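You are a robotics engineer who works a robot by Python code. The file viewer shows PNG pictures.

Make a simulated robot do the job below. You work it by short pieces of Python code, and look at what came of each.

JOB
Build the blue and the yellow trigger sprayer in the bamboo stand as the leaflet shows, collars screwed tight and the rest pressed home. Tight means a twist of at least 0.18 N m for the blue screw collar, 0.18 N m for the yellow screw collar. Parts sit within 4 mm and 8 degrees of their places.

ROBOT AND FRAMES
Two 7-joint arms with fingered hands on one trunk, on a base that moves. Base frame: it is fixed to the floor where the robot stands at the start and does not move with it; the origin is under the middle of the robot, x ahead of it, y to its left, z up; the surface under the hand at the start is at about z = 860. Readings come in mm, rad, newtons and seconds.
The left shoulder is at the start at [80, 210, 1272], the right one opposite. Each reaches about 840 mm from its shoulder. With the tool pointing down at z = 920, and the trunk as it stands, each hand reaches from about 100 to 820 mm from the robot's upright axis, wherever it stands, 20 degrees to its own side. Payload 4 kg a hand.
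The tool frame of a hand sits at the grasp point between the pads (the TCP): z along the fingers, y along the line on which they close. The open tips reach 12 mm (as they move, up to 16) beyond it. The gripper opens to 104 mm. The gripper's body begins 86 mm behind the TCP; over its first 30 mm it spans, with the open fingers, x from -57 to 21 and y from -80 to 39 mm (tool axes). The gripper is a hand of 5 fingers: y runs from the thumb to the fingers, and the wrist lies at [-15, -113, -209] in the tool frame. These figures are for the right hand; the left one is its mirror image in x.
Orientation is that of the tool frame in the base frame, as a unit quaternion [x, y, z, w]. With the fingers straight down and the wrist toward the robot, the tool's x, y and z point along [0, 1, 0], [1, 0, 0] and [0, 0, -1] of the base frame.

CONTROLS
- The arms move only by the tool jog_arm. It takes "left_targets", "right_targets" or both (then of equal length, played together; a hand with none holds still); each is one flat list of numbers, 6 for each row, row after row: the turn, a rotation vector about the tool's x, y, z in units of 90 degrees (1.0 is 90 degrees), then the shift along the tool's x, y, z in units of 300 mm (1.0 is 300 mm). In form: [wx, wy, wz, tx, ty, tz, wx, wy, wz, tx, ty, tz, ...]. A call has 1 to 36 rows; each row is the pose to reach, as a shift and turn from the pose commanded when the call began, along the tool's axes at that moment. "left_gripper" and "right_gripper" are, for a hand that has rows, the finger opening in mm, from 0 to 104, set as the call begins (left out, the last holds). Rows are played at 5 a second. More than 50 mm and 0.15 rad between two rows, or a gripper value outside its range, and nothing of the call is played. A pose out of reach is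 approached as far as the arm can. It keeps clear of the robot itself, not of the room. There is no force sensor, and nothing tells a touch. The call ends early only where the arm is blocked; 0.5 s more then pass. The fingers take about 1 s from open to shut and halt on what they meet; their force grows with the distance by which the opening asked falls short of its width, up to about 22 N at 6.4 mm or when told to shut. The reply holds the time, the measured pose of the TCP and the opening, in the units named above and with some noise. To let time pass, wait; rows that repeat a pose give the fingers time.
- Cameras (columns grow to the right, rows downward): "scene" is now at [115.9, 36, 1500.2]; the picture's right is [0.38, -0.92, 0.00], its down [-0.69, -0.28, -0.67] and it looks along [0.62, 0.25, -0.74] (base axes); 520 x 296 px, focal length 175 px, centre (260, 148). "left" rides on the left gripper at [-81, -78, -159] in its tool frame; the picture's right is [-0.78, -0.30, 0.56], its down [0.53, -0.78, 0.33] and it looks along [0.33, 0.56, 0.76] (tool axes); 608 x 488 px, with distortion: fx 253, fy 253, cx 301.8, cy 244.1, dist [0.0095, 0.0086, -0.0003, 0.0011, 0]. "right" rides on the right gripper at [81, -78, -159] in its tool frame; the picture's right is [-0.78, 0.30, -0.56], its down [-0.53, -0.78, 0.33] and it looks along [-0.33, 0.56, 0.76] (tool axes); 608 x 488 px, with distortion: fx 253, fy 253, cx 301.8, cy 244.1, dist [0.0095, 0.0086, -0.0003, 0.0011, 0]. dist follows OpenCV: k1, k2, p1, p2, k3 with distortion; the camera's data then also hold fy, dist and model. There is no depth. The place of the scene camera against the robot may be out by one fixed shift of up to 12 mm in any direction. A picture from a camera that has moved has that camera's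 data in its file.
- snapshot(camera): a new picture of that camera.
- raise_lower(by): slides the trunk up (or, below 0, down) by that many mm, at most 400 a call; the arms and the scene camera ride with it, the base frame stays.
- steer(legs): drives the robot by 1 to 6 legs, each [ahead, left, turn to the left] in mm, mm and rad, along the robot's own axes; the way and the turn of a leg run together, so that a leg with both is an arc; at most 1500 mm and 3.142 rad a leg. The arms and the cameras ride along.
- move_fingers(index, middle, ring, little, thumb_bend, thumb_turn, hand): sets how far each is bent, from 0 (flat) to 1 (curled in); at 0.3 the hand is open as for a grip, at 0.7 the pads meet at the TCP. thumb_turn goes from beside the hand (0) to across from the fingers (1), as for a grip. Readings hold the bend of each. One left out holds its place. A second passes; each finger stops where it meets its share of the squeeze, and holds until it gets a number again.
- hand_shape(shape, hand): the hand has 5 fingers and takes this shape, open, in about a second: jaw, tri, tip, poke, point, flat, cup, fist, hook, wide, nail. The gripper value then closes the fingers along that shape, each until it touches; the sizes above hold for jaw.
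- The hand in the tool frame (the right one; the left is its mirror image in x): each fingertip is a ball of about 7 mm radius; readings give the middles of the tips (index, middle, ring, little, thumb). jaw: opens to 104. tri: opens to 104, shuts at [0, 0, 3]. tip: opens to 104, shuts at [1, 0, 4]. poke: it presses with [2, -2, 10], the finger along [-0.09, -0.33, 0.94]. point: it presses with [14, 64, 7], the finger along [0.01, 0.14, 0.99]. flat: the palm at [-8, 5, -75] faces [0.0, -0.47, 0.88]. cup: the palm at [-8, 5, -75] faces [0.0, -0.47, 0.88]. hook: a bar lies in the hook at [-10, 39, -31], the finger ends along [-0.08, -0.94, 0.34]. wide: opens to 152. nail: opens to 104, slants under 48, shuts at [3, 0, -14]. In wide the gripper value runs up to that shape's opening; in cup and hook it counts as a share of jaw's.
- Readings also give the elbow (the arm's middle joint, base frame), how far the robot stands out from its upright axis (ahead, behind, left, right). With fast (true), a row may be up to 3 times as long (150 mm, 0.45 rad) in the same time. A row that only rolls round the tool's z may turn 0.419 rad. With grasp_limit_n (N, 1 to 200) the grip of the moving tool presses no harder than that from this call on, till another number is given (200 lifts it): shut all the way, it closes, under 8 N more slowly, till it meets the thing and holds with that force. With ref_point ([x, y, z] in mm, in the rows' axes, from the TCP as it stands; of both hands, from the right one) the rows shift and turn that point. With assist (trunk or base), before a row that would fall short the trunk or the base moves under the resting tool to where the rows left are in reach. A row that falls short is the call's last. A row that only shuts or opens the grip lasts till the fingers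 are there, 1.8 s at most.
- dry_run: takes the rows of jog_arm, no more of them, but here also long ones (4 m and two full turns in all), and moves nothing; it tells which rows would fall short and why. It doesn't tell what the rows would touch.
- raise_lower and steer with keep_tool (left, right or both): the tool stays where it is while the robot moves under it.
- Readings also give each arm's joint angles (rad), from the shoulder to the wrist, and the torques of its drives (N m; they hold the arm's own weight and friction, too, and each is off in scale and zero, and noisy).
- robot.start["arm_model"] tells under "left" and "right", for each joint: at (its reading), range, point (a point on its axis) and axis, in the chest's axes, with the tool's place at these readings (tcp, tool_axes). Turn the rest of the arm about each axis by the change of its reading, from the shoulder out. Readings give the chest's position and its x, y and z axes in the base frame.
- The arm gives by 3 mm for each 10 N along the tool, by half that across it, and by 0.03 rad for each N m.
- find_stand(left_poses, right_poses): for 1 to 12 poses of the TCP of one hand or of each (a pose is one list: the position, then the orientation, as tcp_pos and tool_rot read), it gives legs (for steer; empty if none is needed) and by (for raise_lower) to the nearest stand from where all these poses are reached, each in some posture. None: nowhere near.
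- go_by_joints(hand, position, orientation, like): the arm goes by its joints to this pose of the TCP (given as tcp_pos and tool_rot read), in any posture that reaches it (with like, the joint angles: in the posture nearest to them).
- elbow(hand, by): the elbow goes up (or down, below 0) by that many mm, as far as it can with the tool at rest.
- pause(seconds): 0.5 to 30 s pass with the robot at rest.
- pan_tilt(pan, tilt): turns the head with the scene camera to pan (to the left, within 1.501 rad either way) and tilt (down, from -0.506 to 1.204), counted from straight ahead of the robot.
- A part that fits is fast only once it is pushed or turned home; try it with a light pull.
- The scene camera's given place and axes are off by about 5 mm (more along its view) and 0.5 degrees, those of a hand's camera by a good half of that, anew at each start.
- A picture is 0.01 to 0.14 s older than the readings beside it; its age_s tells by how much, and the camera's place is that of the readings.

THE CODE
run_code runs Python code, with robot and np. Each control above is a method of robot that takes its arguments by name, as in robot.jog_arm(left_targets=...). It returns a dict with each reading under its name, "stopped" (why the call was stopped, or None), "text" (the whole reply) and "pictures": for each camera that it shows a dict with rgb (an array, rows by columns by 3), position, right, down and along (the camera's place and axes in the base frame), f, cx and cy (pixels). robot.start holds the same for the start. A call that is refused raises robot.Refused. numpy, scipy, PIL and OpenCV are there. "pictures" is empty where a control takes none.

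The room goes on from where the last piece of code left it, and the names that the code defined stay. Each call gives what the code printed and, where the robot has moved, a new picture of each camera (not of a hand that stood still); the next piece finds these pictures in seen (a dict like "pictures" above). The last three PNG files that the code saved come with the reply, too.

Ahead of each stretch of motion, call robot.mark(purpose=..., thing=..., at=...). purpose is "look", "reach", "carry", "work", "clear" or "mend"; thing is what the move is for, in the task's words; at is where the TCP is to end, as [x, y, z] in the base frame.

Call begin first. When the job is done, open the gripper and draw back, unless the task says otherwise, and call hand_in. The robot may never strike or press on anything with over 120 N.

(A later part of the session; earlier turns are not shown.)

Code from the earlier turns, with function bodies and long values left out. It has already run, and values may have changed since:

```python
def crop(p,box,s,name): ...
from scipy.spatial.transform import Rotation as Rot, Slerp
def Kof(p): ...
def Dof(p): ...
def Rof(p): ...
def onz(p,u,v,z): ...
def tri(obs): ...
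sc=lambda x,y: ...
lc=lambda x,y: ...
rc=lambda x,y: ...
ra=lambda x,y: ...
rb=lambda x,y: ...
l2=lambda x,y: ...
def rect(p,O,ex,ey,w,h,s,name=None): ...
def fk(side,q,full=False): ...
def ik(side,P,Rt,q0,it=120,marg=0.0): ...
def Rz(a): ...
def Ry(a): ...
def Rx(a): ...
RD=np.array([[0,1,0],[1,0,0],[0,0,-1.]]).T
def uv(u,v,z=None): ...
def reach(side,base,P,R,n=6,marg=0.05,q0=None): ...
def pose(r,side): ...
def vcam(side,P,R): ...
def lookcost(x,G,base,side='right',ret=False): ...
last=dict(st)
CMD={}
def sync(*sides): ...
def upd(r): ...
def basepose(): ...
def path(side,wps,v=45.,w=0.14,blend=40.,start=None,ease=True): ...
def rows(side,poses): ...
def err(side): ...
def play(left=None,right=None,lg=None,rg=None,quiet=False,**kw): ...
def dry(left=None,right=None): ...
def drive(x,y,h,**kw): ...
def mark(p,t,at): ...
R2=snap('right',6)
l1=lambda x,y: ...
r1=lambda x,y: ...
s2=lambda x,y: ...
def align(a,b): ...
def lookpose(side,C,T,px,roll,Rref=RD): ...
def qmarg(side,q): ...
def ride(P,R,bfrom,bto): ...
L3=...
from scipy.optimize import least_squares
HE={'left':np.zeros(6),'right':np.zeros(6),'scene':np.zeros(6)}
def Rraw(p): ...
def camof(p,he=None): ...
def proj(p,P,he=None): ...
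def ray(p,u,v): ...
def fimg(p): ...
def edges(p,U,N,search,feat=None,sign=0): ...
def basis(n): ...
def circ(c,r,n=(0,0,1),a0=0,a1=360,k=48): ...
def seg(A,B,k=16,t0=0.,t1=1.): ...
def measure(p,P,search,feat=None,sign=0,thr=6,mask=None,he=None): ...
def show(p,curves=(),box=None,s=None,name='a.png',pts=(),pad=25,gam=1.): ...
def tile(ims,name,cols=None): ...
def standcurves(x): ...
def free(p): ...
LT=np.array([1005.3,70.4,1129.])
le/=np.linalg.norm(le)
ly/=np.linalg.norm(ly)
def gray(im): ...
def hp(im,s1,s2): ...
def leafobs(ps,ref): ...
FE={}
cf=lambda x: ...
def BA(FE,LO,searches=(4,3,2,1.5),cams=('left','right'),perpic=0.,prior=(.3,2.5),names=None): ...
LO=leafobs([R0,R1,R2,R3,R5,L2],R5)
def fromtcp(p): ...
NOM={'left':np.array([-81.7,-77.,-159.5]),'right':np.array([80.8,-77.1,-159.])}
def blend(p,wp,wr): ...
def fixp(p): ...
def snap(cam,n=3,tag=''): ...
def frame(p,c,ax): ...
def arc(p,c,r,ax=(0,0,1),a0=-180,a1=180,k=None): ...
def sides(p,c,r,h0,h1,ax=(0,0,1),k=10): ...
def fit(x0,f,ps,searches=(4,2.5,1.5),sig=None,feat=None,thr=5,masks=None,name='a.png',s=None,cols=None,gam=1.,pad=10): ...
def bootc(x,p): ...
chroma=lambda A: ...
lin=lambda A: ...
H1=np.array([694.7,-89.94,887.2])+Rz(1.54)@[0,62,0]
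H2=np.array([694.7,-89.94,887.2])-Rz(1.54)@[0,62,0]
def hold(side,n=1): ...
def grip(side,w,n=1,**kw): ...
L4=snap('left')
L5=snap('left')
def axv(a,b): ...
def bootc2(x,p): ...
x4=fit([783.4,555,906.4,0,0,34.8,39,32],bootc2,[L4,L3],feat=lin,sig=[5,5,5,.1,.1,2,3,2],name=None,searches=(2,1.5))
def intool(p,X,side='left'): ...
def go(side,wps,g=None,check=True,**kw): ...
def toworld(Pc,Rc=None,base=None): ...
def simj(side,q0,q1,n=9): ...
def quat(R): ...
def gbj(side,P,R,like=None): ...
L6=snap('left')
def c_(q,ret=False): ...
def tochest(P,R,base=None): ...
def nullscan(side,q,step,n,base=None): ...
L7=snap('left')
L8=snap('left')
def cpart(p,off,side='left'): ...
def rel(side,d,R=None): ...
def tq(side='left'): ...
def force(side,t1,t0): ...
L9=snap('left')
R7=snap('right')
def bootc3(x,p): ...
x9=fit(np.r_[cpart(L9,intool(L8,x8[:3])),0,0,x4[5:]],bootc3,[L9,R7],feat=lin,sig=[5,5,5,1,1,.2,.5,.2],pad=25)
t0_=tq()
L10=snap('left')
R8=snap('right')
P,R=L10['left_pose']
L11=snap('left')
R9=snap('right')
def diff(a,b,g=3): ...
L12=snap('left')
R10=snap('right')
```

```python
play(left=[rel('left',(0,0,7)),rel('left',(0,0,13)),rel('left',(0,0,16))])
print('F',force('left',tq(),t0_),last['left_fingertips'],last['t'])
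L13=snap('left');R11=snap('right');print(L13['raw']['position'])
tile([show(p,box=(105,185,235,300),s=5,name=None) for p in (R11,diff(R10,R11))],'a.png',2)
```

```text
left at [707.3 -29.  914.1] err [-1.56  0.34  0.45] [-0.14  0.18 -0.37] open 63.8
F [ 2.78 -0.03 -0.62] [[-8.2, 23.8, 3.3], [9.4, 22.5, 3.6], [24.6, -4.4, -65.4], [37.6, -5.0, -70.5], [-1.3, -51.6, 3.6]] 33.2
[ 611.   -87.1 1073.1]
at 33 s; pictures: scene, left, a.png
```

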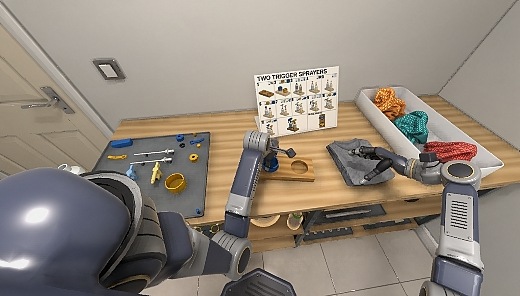

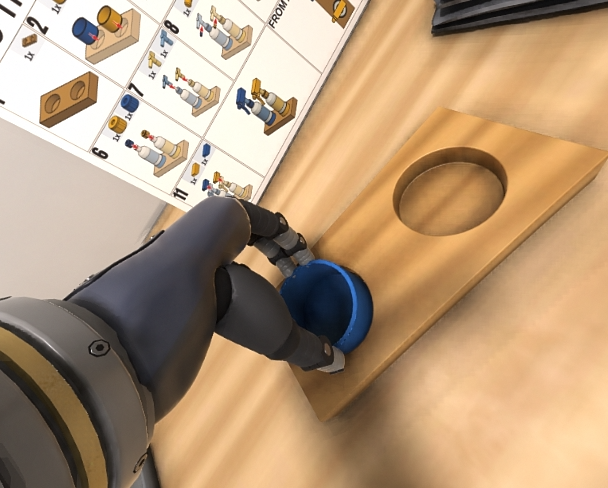

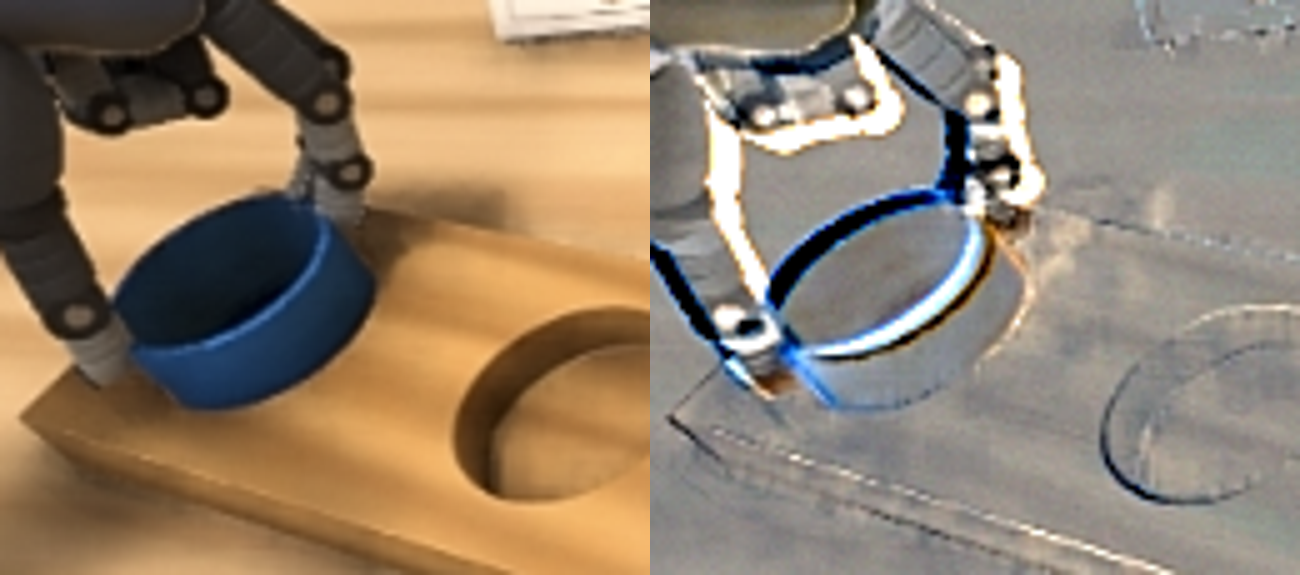

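```python
np.set_printoptions(precision=2)
Xs=np.array([X for X,_ in LO]);c0=Xs.mean(0);n_=np.linalg.svd(Xs-c0)[2][-1]
le2=np.cross(n_,[0,0,1]);le2/=np.linalg.norm(le2);le2*=np.sign(le2@le);ly2=np.cross(n_,le2);ly2*=np.sign(ly2@ly);LT2=LT-n_*((LT-c0)@n_)
rect(R2,LT2+le2*120+ly2*212,le2,ly2,85,85,15,'a.png')
def rimc(x,p):
    c=np.array(x[:3]);return [arc(p,c,x[3],a0=-75,a1=75),arc(p,c,x[4],a0=100,a1=260)]
for ps in ([L10,R8],[L12,R10],[L4,L3]):
    x0_=np.r_[H1[:2],909,32,35] if ps[0] is not L4 else np.r_[783.7,554.7,906,32,35]
    xr=fit(x0_,rimc,ps,sig=[5,5,5,1,1],searches=(2.5,1.5),name=None)
xr=fit(np.r_[H1[:2],909,32,35],rimc,[L12,R10],sig=[5,5,5,1,1],searches=(2.5,1.5),name='b.png')
```

```text
fit [692.16 -29.38 910.29  31.65  33.22] sd [0.51 0.68 0.47 0.65 0.54] med 0.09 n 55
fit [694.23 -29.59 908.81  31.45  34.09] sd [0.53 0.7  0.45 0.68 0.62] med 0.1 n 56
fit [784.16 555.2  906.32  32.19  33.63] sd [0.28 1.51 2.47 0.52 0.64] med 0.2 n 39
fit [694.23 -29.59 908.81  31.45  34.09] sd [0.53 0.7  0.45 0.68 0.62] med 0.1 n 56
at 33 s; pictures: a.png, b.png
```

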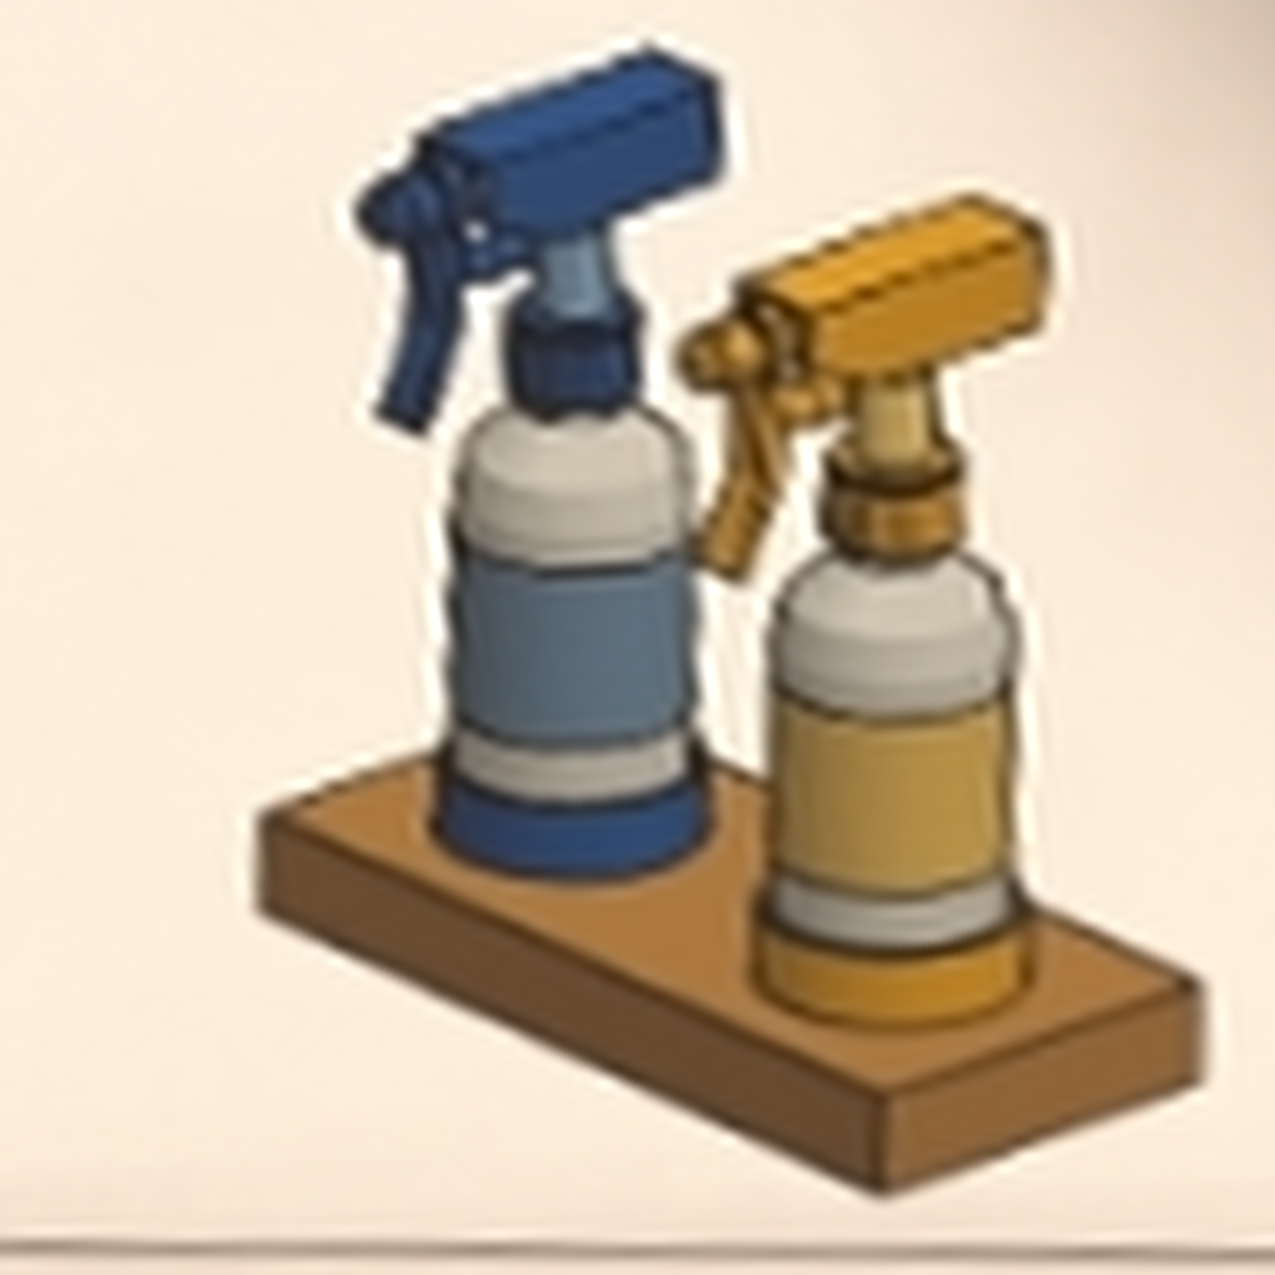

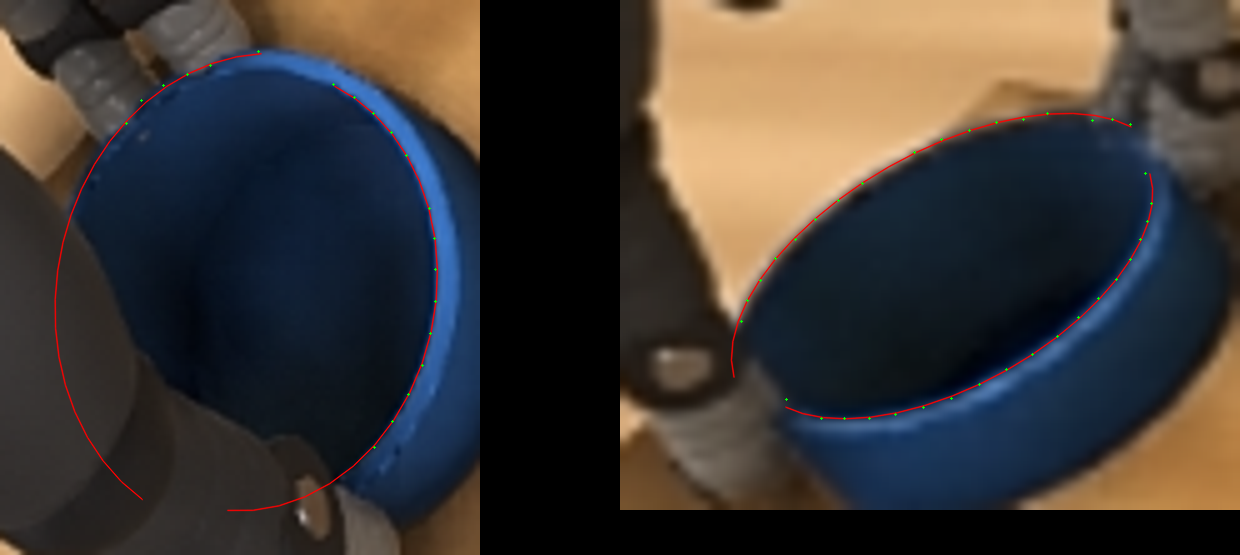

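```python
np.set_printoptions(precision=1)
play(left=[rel('left',(0,.5,-5)),rel('left',(0,.5,-7))])
mark('clear','blue boot',CMD['left'][0]+[0,0,70])
grip('left',96)
mark('reach','yellow boot',(571.8,339.1,904))
Ry_=Rz(10)@RD
go('left',[(CMD['left'][0]+[0,0,50],None,30),((650,150,1000),Rz(0)@RD),((571.8,339.1,975),Ry_),((571.8,339.1,945),None,25)],blend=25)
L14=snap('left');R12=snap('right');print(last['left_joint angles'],last['left_fingertips'])
xy=fit([571.8,339.1,906.5,0,0,34.7,38,31.7],bootc2,[L14,L6,L7],feat=lin,sig=[5,5,1,.1,.1,1,1,1],searches=(2.5,1.5))
xr=fit(np.r_[H1[:2],909,32,35],rimc,[R12],sig=[1,1,5,1,1],searches=(2.5,1.5),name='b.png')
```

```text
left at [706.4 -28.8 907.7] err [-2.5  0.   1. ] [-0.2  0.  -0.5] open 63.8
left at [707.7 -27.4 906.6] err [-1.2  1.4 -0.1] [-0.1  0.2 -0.4] open 98.1
tips [[-9.3, 52.1, 5.4], [8.5, 54.5, 4.2], [24.8, -6.7, -56.2], [35.8, -8.0, -61.5], [-0.5, -56.4, 2.7]]
left at [572.8 339.7 944.7] err [ 1.   0.6 -0.3] [-0.2 -0.  -0.2] open 97.4
[0.052, 0.265, 1.175, 2.035, 0.211, -1.67, -0.735] [[-9.3, 52.1, 5.4], [8.5, 54.5, 4.2], [24.8, -6.7, -56.2], [35.6, -8.7, -61.8], [-0.4, -56.3, 2.9]]
fit [572.5 338.9 905.9   0.   -0.   34.7  38.2  31.6] sd [0.1 0.2 0.3 0.1 0.1 0.1 0.5 0.1] med 0.1 n 171
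fit [693.3 -28.  909.6  31.1  34.4] sd [0.5 1.  1.1 0.8 1.1] med 0.14 n 36
at 39 s; pictures: scene, left, a.png, b.png
```

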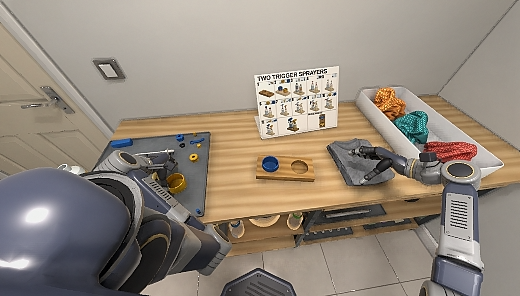

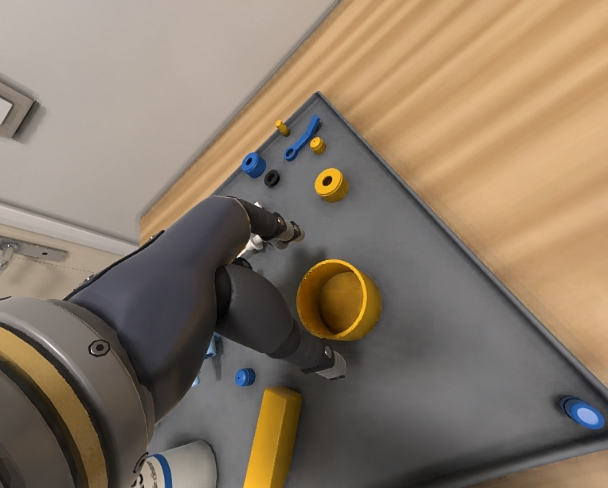

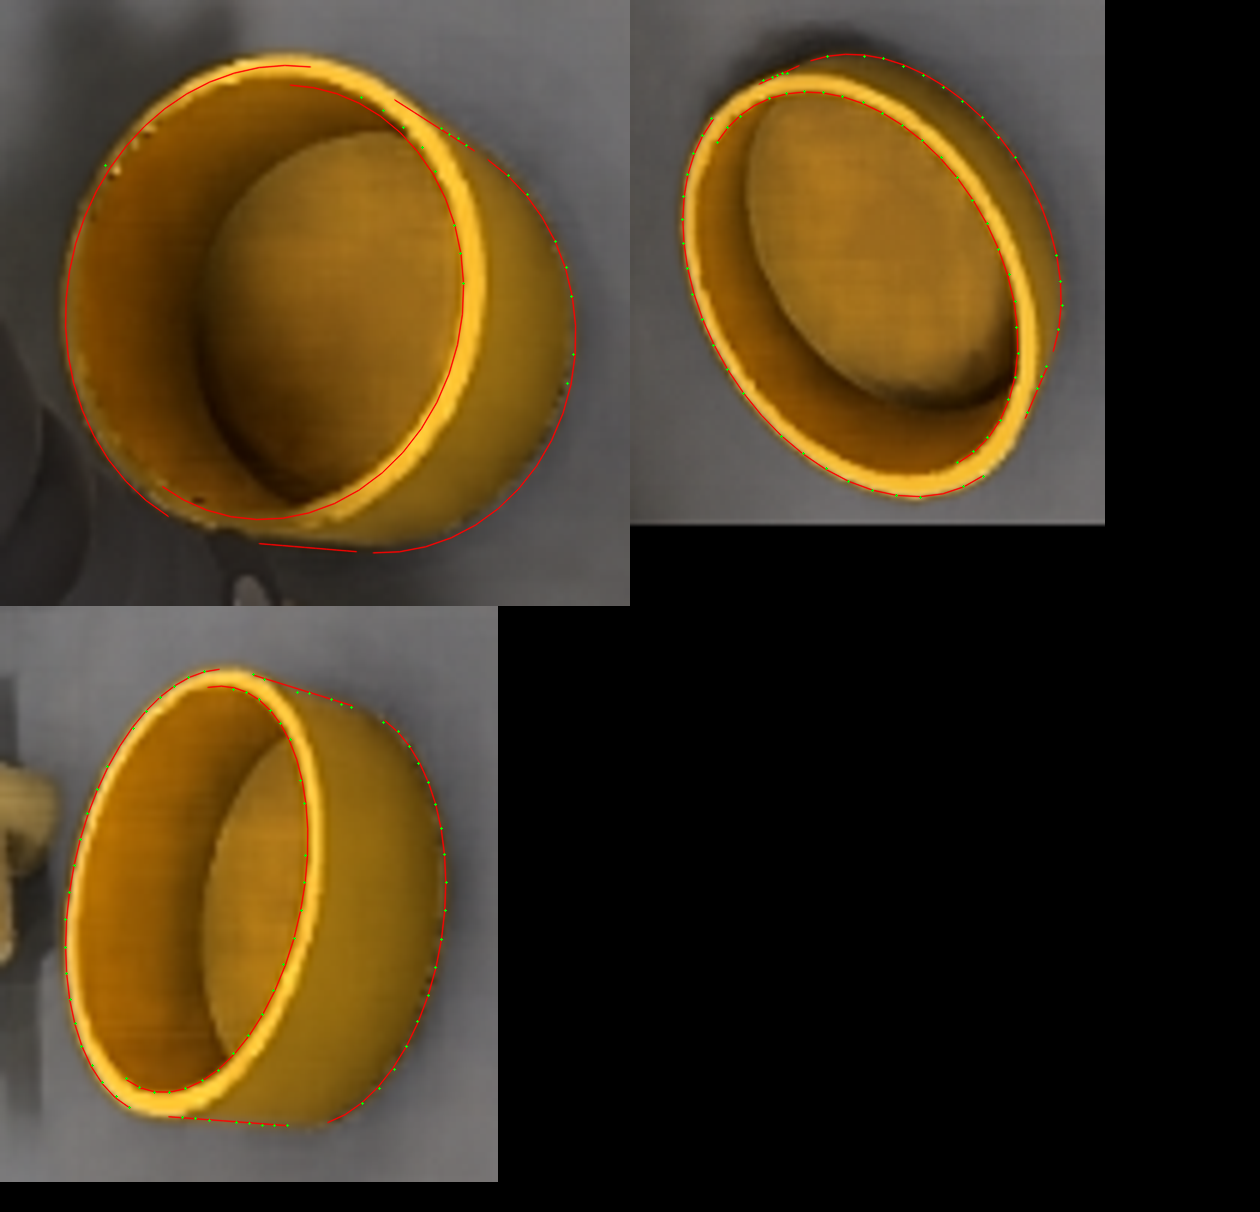

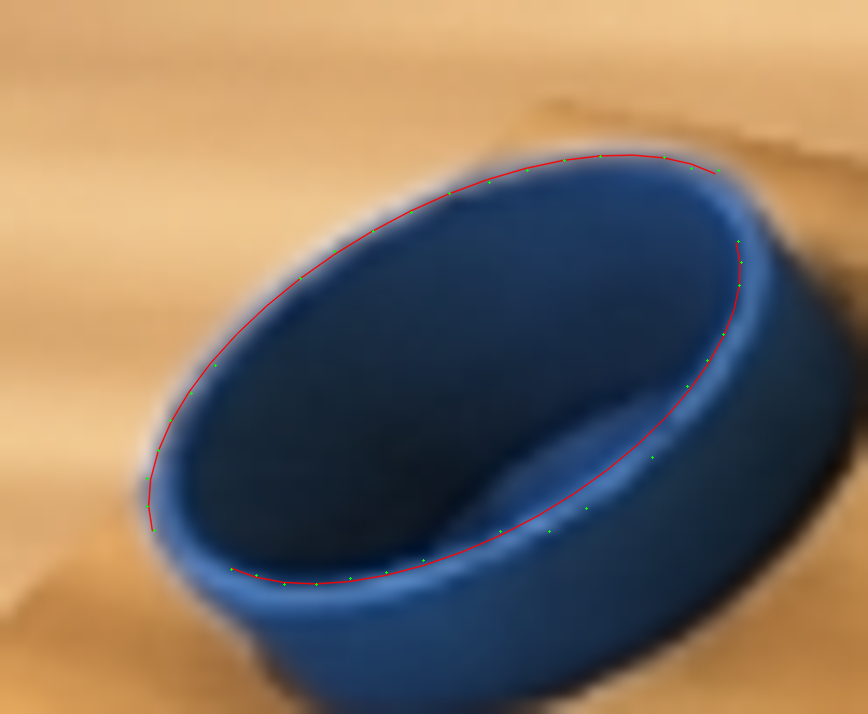

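```python
d=np.array([572.3,338.6,903])-np.array(last['left_tcp_pos'])
play(left=[rel('left',d*f) for f in (.15,.35,.6,.85,1)],lg=84)
print(last['left_fingertips'])
L15=snap('left')
grip('left',0)
L16=snap('left')
x16=fit(np.r_[xy[:3],0,0,xy[5:]],bootc2,[L16],feat=lin,sig=[5,5,1,2,2,.01,.01,.01],searches=(6,3,1.5));print(intool(L16,x16[:3]))
```

```text
left at [573.1 338.9 902.6] err [ 1.8  0.9 -0.7] [-0.2  0.1 -0.2] open 88.8
[[-7.3, 47.7, 6.4], [8.5, 50.2, 4.0], [24.8, -6.7, -56.2], [35.6, -8.7, -61.8], [0.7, -48.9, 2.8]]
left at [573.  339.2 902.7] err [ 1.7  1.2 -0.6] [-0.2  0.1 -0.2] open 71.2
tips [[-7.4, 44.8, 6.4], [9.4, 41.4, 3.3], [25.3, -6.2, -58.1], [36.5, -8.2, -64.3], [-1.0, -36.4, 2.6]]
fit [575.7 338.9 906.1   0.3  -0.6  34.7  38.2  31.6] sd [0.4 0.4 1.  0.6 0.5 0.  0.  0. ] med 0.12 n 37
[-0.8  2.6 -3.4]
at 42 s; pictures: scene, left, a.png
```

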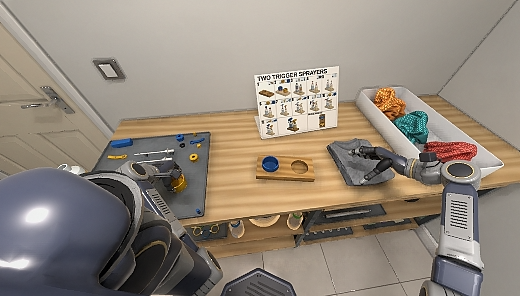

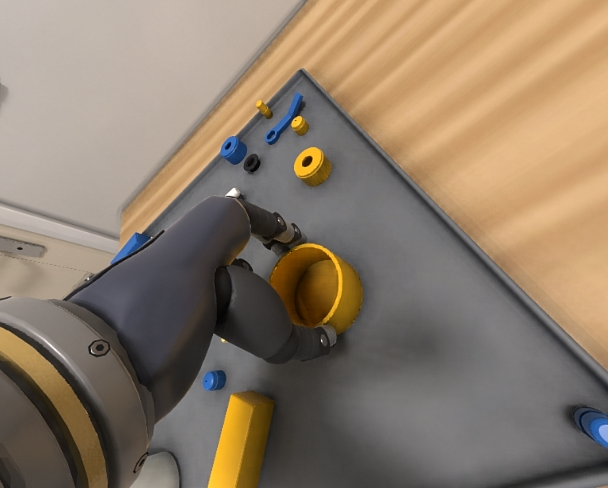

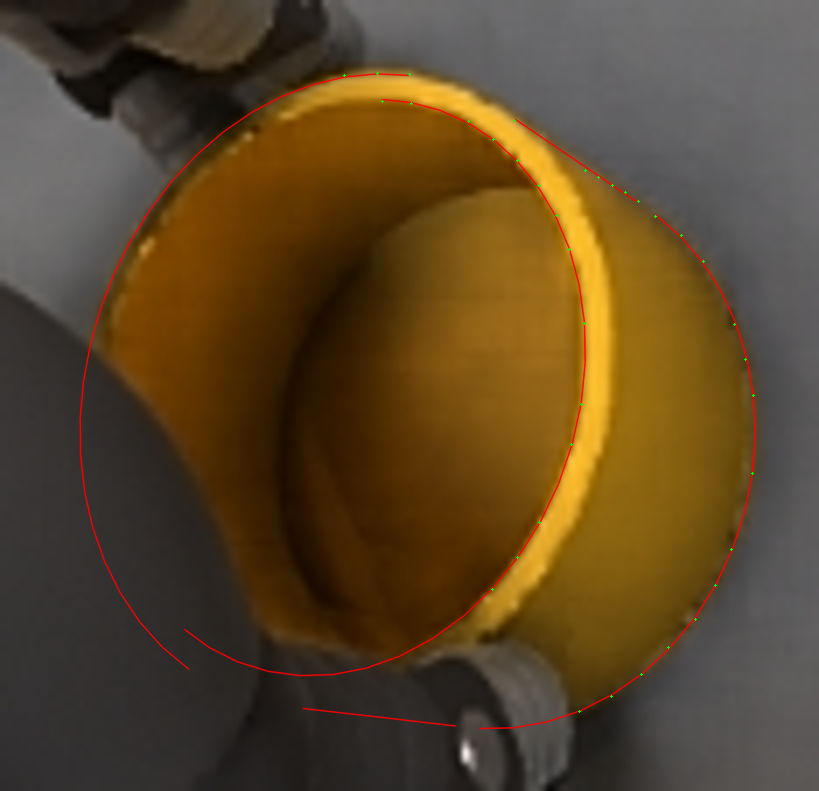

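```python
def fixcam(p,curves,sig=(.12,.8),searches=(2.5,1.5),mask=None,verbose=True):
    "refine one picture's camera pose on known static curves"
    d=np.zeros(6);H=lambda d:{p['cam']:HE[p['cam']]+d};m=mask or free(p)
    for sr in searches:
        ob=[measure(p,c,sr,mask=m,he=H(d)) for c in curves]
        rs=lambda v:np.concatenate([((proj(p,c[ok],H(v))-E[ok])*N[ok]).sum(1) for c,(E,N,ok) in zip(curves,ob) if ok.any()]+[np.r_[v[:3]/sig[0],v[3:]/sig[1]]*.5])
        so=least_squares(rs,d,loss='cauchy',f_scale=.4);d=so.x
    R=Rraw(p);p['position']=p['position']+R@d[3:];Rw=R@Rot.from_rotvec(np.radians(d[:3])).as_matrix()
    p['right'],p['down'],p['along']=Rw.T;p.pop('_R')
    if verbose: print('fixcam',p['id'],'shift',np.round(R@d[3:],2).tolist(),'rot',np.round(d[:3],2).tolist(),'med',round(float(np.median(abs(so.fun))),2),len(so.fun))
off=intool(L16,x16[:3]);Rt=Rz(-30)@RD
T=np.array([H2[0],H2[1],887.2+40+7])-Rt@off
mark('carry','yellow boot',T-[0,0,26])
go('left',[(CMD['left'][0]+[0,0,45],None,30),((620,200,995),Rz(0)@RD),((T[0]-5,T[1]+40,990),Rt),(T+[0,0,22],None,35),(T,None,15)],blend=25)
L17=snap('left');R13=snap('right');print(last['left_joint angles'])
SC=standcurves(FE['stand'][0])
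fixcam(L17,SC[2:]);fixcam(R13,SC[2:])
x17=fit(np.r_[cpart(L17,off),0,0,xy[5:]],bootc2,[L17,R13],feat=lambda A:A[...,2]*2-A[...,0]*.3,sig=[5,5,5,2,2,.2,.5,.2])
print(intool(L17,x17[:3]),'bottom',x17[:3]-40*axv(*x17[3:5]),H2)
```

```text
left at [ 692.7 -150.1  929.6] err [-1.8 -0.2 -1.2] [-0.1 -0.1 -0.5] open 67.5
[-0.723, 0.572, 0.567, 1.478, -0.234, -1.314, -0.126]
fixcam 32 shift [-0.16, -0.04, -0.36] rot [-0.05, 0.26, -0.05] med 0.12 61
fixcam 33 shift [-0.09, 0.02, -0.19] rot [-0.08, 0.01, -0.05] med 0.09 70
fit [ 693.4 -151.3  932.3   -2.4   -0.1   34.7   45.8   31.6] sd [0.4 0.3 0.6 0.6 0.7 0.2 1.1 0.2] med 0.39 n 119
[-0.7  1.2 -2.7] bottom [ 695.1 -151.2  892.4] [ 696.4 -151.9  887.2]
at 46 s; pictures: scene, left, a.png
```

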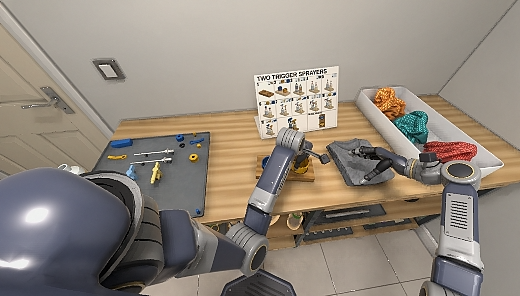

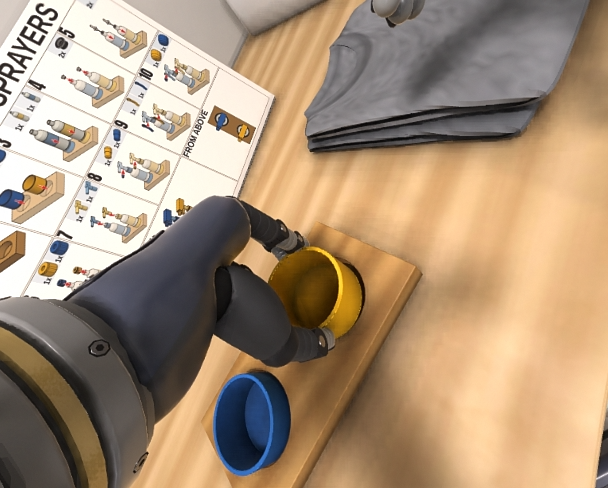

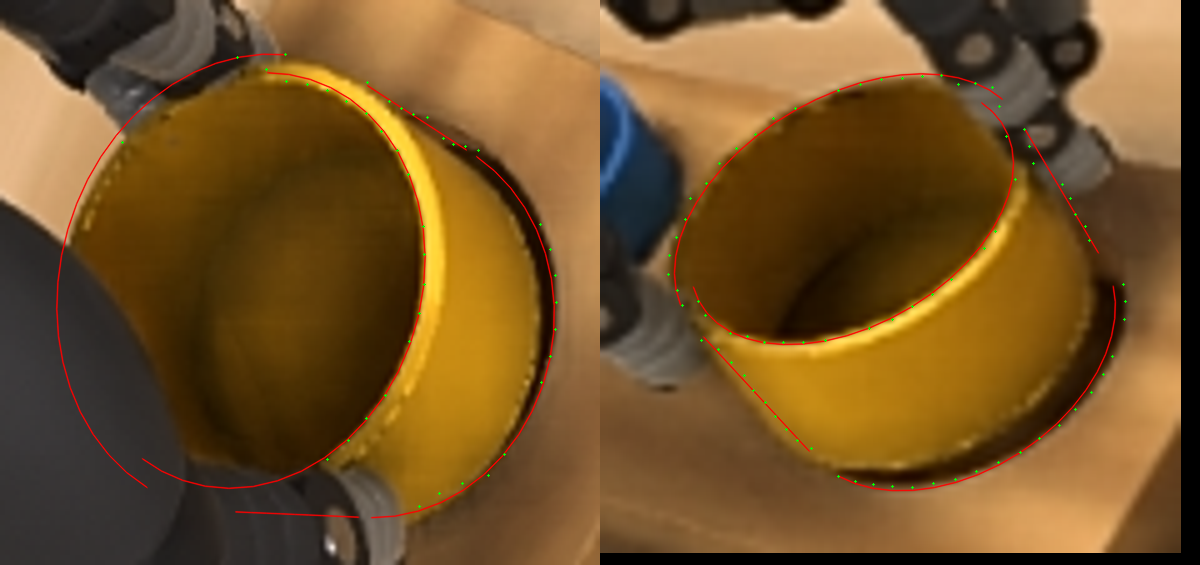

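```python
x17=fit(np.r_[cpart(L17,off)+[0,0,-.5],0,0,35,39,31.8],bootc2,[L17,R13],sig=[5,5,5,2,2,.2,.5,.2],searches=(2,1.5))
print(intool(L17,x17[:3]),'bottom',x17[:3]-40*axv(*x17[3:5]),H2)
def rim2(x,p):
    c=np.array(x[:3]);return [arc(p,c,x[3]),arc(p,c,x[4],a0=100,a1=260)]
fit(np.r_[H1[:2],909,32,35],rim2,[L17,R13],sig=[5,5,5,1,1],searches=(2,1.5),name='b.png');
```

```text
fit [ 693.3 -151.7  933.4    1.    -0.6   34.9   37.5   32.9] sd [0.4 0.5 0.6 0.7 0.7 0.3 0.8 0.4] med 0.2 n 92
[-1.   1.3 -3.8] bottom [ 692.6 -151.3  893.4] [ 696.4 -151.9  887.2]
fit [693.1 -27.3 907.7  31.7  34.7] sd [0.5 0.7 0.8 0.2 0.2] med 0.13 n 112
at 46 s; pictures: a.png, b.png
```

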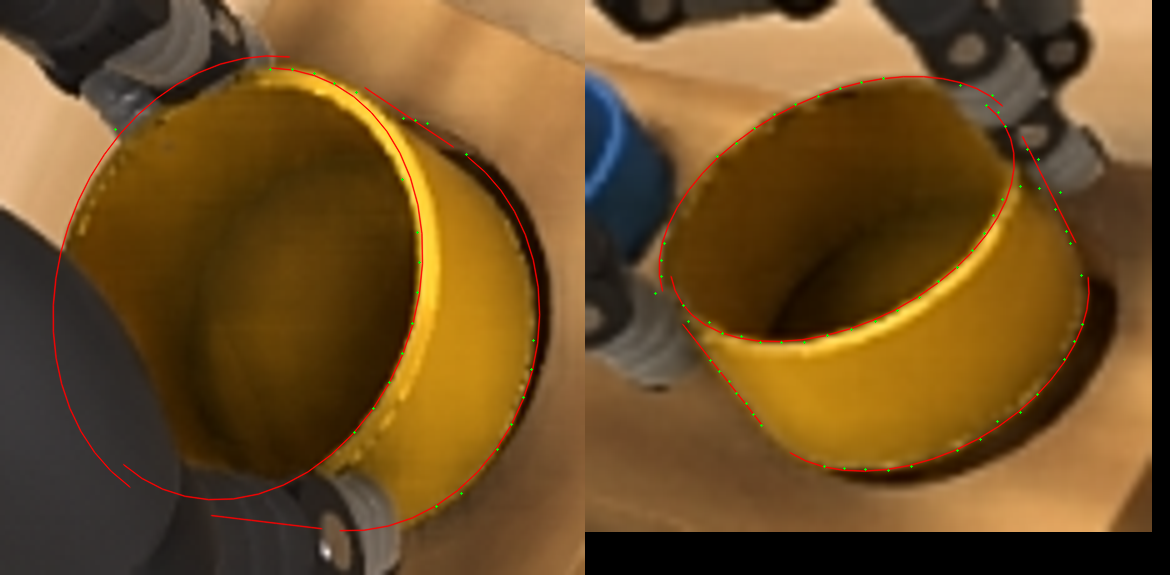

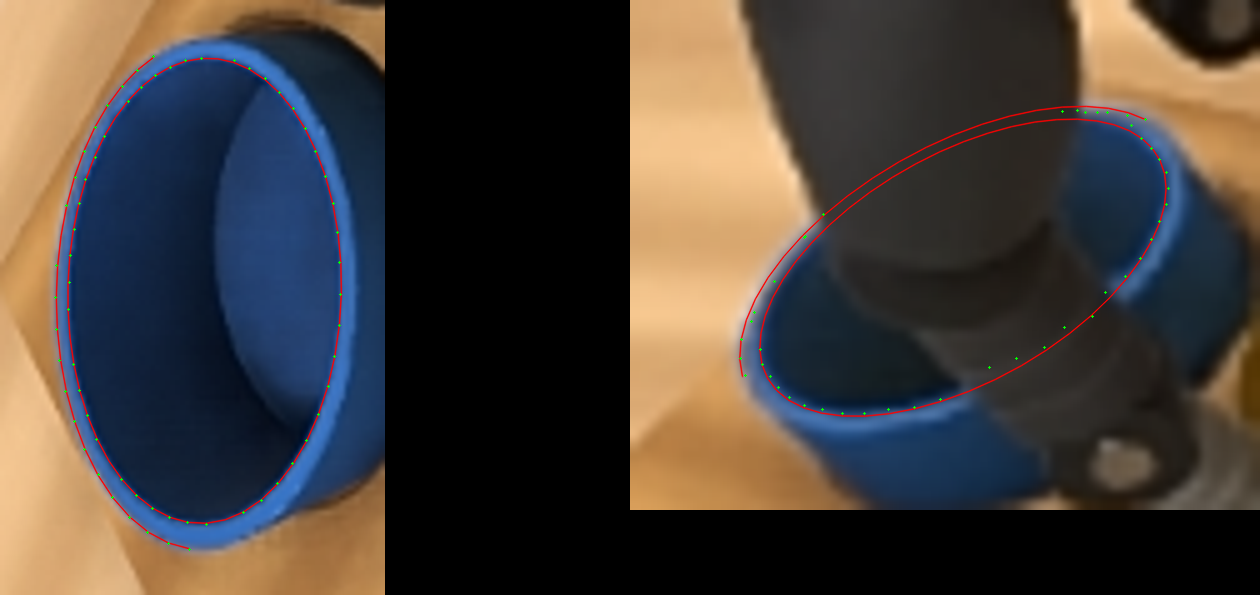

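```python
def bootc4(x,p):
    c=np.array(x[:3]);ax=axv(x[3],x[4]);r,h,ri=x[5:8]
    return [arc(p,c,r,ax,100,260),arc(p,c-ax*h,r,ax,-60,60),arc(p,c,ri,ax,-80,80),arc(p,c,r,ax,-70,70)]+sides(p,c,r,-h+6,-6,ax)
x17=fit([692.5,-152.3,932,0,0,34.8,38,31.8],bootc4,[L17,R13],sig=[5,5,5,2,2,.1,.5,.1],searches=(1.5,1.2,1.2))
print(intool(L17,x17[:3]),'bottom',x17[:3]-40*axv(*x17[3:5]),H2,last['left_fingertips'])
tile([show(p,box=(250,220,380,360),s=5,name=None) for p in (L16,L17,diff(L16,L17,1))],'b.png')
```

```text
fit [ 692.1 -152.9  933.7    0.6    0.    34.8   37.9   31.8] sd [0.3 0.3 0.6 0.5 0.6 0.1 0.5 0.1] med 0.27 n 96
[-2.7  0.9 -4.1] bottom [ 691.7 -152.9  893.7] [ 696.4 -151.9  887.2] [[-7.8, 41.1, 7.0], [10.3, 39.2, 3.4], [24.9, -5.0, -65.8], [36.4, -4.6, -70.8], [0.0, -37.8, 2.2]]
at 46 s; pictures: a.png, b.png
```

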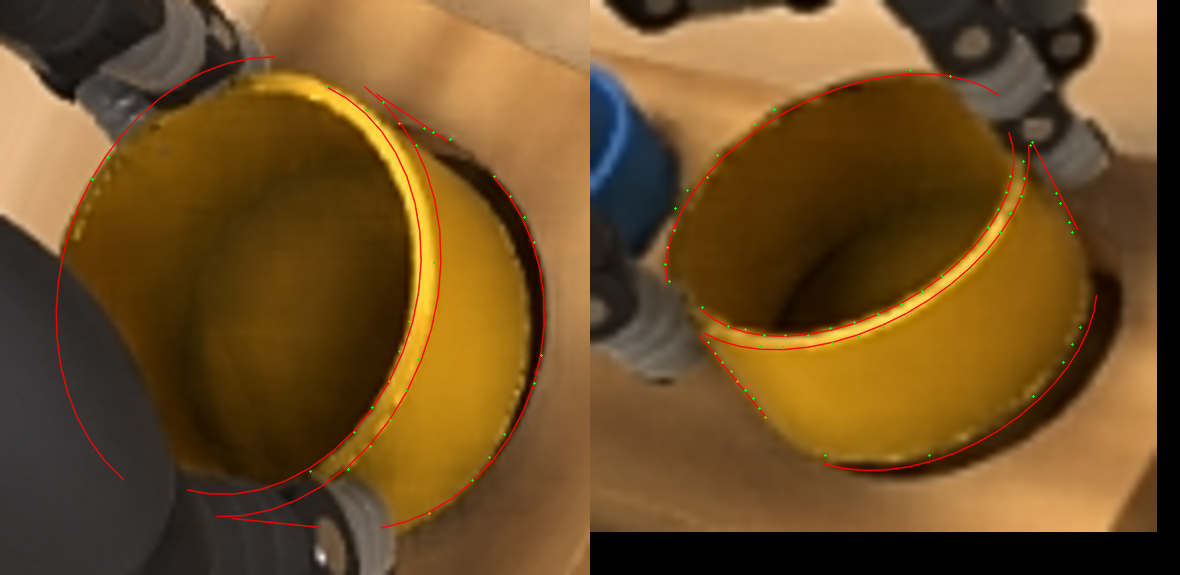

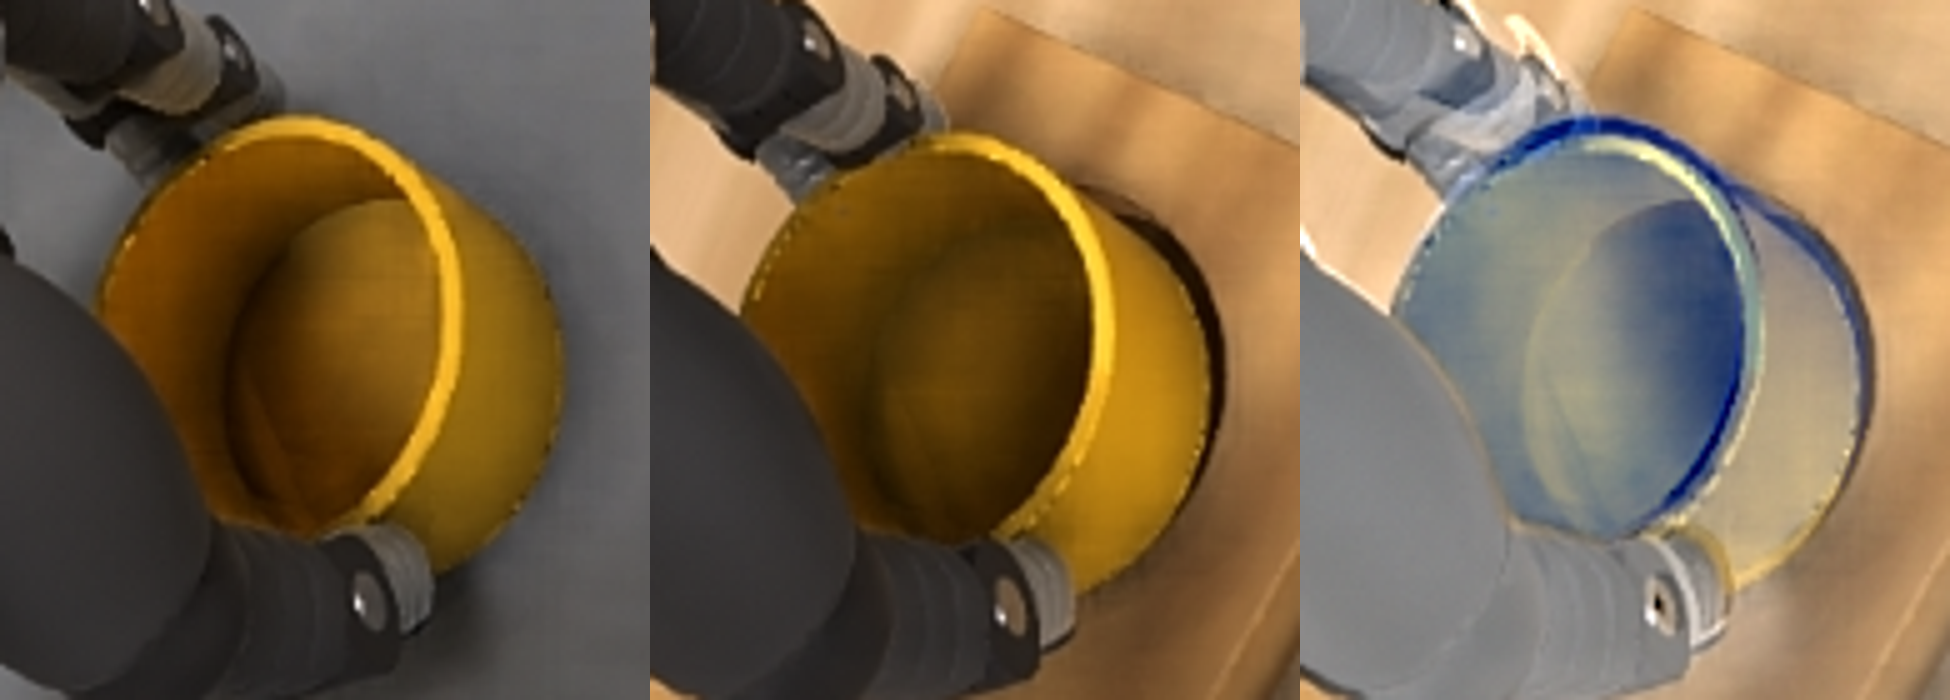

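```python
yel=lambda A:np.clip(A[...,0]-2.3*A[...,2],0,255)
def bootc5(x,p):
    c=np.array(x[:3]);ax=axv(x[3],x[4]);r,h,ri=x[5:8]
    return [arc(p,c,r,ax,95,265),arc(p,c-ax*h,r,ax,-65,65)]+sides(p,c,r,-h+3,-3,ax)
x17=fit([691,-150,932.5,0,0,34.8,38,31.8],bootc5,[L17,R13],sig=[5,5,5,2,2,.3,.5,.1],searches=(4,2.5,1.5),feat=yel)
print(intool(L17,x17[:3]),'bottom',x17[:3]-40*axv(*x17[3:5]),H2)
```

```text
fit [ 692.2 -149.3  931.9   -0.2   -2.2   34.7   37.1   31.8] sd [0.8 0.8 0.9 1.6 1.7 0.3 1.3 0.1] med 0.25 n 71
[ 0.4 -0.8 -2.3] bottom [ 692.4 -147.8  891.9] [ 696.4 -151.9  887.2]
at 46 s; pictures: a.png
```

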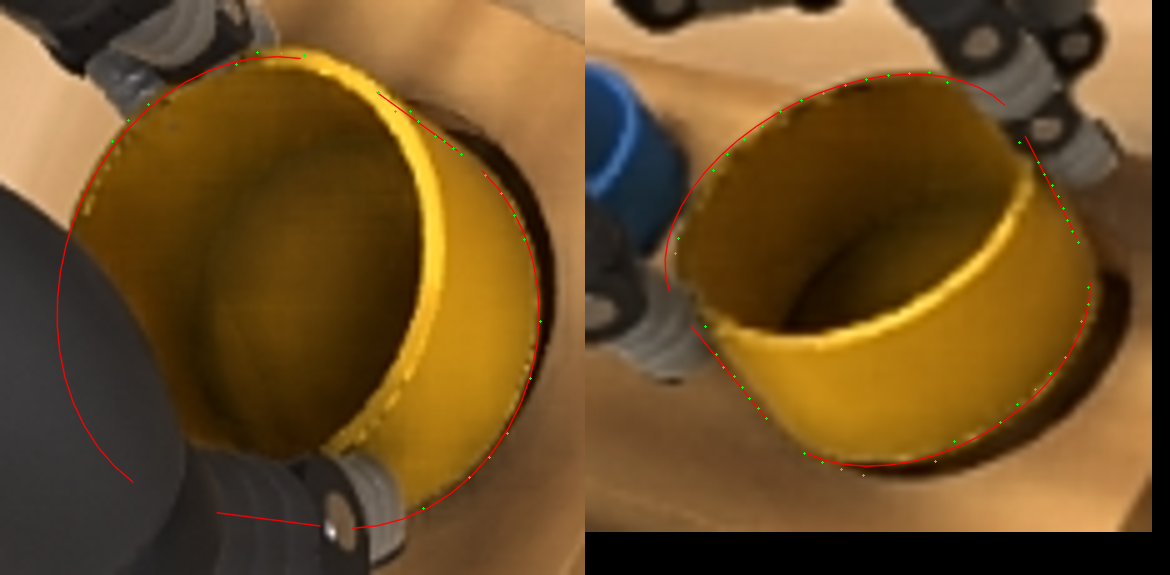

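```python
x17=fit([692,-149.5,932.5,0,0,34.8,38,31.8],bootc4,[L17,R13],sig=[5,5,5,2,2,.1,.5,.1],searches=(1.5,1.2,1.2))
print(intool(L17,x17[:3]),'bottom',x17[:3]-40*axv(*x17[3:5]),H2)
```

```text
fit [ 693.2 -150.5  932.    -0.1   -2.    34.8   37.9   31.8] sd [0.2 0.2 0.3 0.4 0.4 0.1 0.5 0.1] med 0.12 n 136
[-0.   0.6 -2.4] bottom [ 693.3 -149.   892. ] [ 696.4 -151.9  887.2]
at 46 s; pictures: a.png
```

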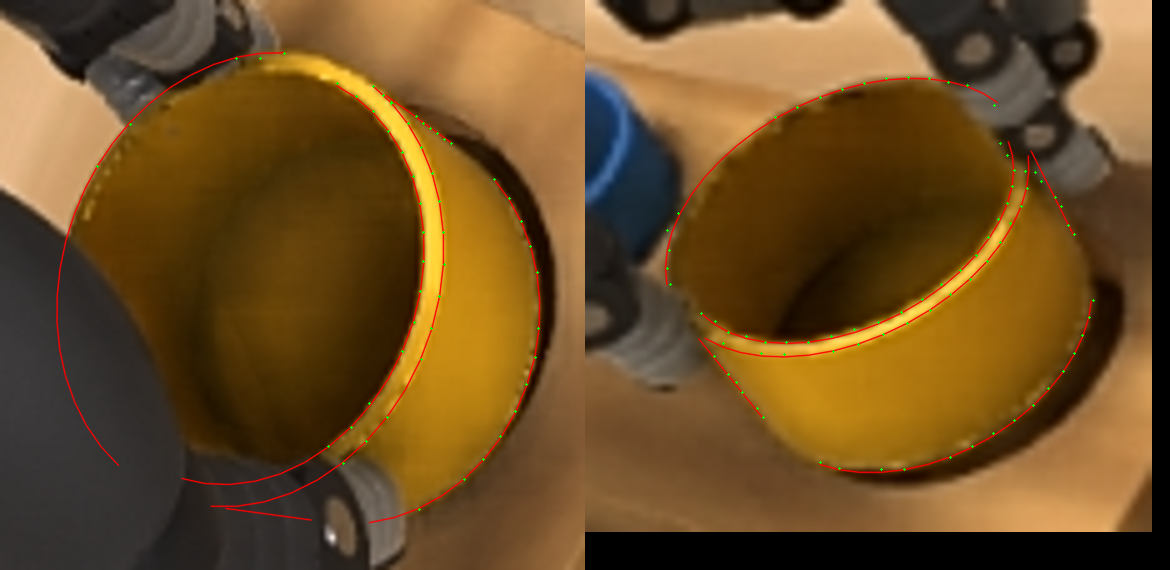

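```python
LOG={'left':[(p['left_cmd'],p['left_pose']) for p in (L8,L9,L11,L13,L14,L15,L16,L17)],'right':[]}
def refit(side,verbose=True):
    L=LOG[side]
    if not L: return
    c=np.mean([a[0][0] for a in L],0)
    def rs(v):
        Rr=Rot.from_rotvec(np.radians(v[:3])).as_matrix();o=[]
        for (P,R),(Pm,Rm) in L: o+=[(c+Rr@(P-c)+v[3:]-Pm)/.9,np.degrees(Rot.from_matrix(Rr@R@Rm.T).as_rotvec())/.15]
        return np.concatenate(o)
    s=least_squares(rs,np.zeros(6),loss='soft_l1');v=s.x;Rr=Rot.from_rotvec(np.radians(v[:3])).as_matrix()
    f=lambda a:(c+Rr@(a[0]-c)+v[3:],Rr@a[1])
    CMD[side]=f(CMD[side]);LOG[side]=[(f(a),b) for a,b in L]
    if verbose: print('refit',np.round(v,2).tolist(),'res',np.array([b[0]-a[0] for a,b in LOG[side]][-8:]).round(1).tolist())
refit('left')
_sync=sync
def sync(*sides):
    _sync(*sides)
    for s in sides or ('left','right'): LOG[s]=[(CMD[s],CMD[s])]
def logfree(side):
    LOG[side].append((CMD[side],pose(last,side)));LOG[side]=LOG[side][-14:];refit(side,False)
def corr(side,Xnow,anow,Xt,at,base=None):
    "tool pose that brings a held point/axis to the target"
    P,R=base or CMD[side];Rr=align(np.array(anow,float),np.array(at,float));return np.array(Xt,float)+Rr@(P-np.array(Xnow,float)),Rr@R
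ax=axv(*x17[3:5]);bot=x17[:3]-40*ax
Pq,Rq=corr('left',bot,ax,[H2[0],H2[1],890.5],[0,0,1]);print(Pq,CMD['left'][0])
t0_=tq()
play(left=[(Pq-[0,0,d],Rq) for d in (0,3,8,14,20,23)])
print('F',force('left',tq(),t0_))
R14=snap('right')
xr=fit(np.r_[H2[:2],908,32,35],rim2,[R14],sig=[1,1,5,.3,.3],searches=(2.5,1.5),name='b.png')
```

```text
refit [-0.13, 0.14, -0.37, -0.23, 0.61, -0.85] res [[-1.6, 1.8, -0.3], [0.4, 0.2, -1.5], [0.7, -0.0, -1.1], [-0.5, 0.1, 1.1], [-0.4, -0.6, 0.9], [0.5, -0.2, 0.5], [0.4, 0.1, 0.6], [-0.0, -0.5, -0.8]]
[ 695.9 -151.1  928.9] [ 692.7 -149.6  930.4]
left at [ 695.9 -152.1  904.8] err [ 0.  -1.  -1.1] [ 0.2 -0.2 -0. ] open 67.4
F [-0.1 -0.5 -1.7]
fit [ 696.4 -151.9  910.7   32.7   32.9] sd [0.6 0.9 1.  0.3 0.6] med 0.18 n 55
at 48 s; pictures: scene, left, b.png
```

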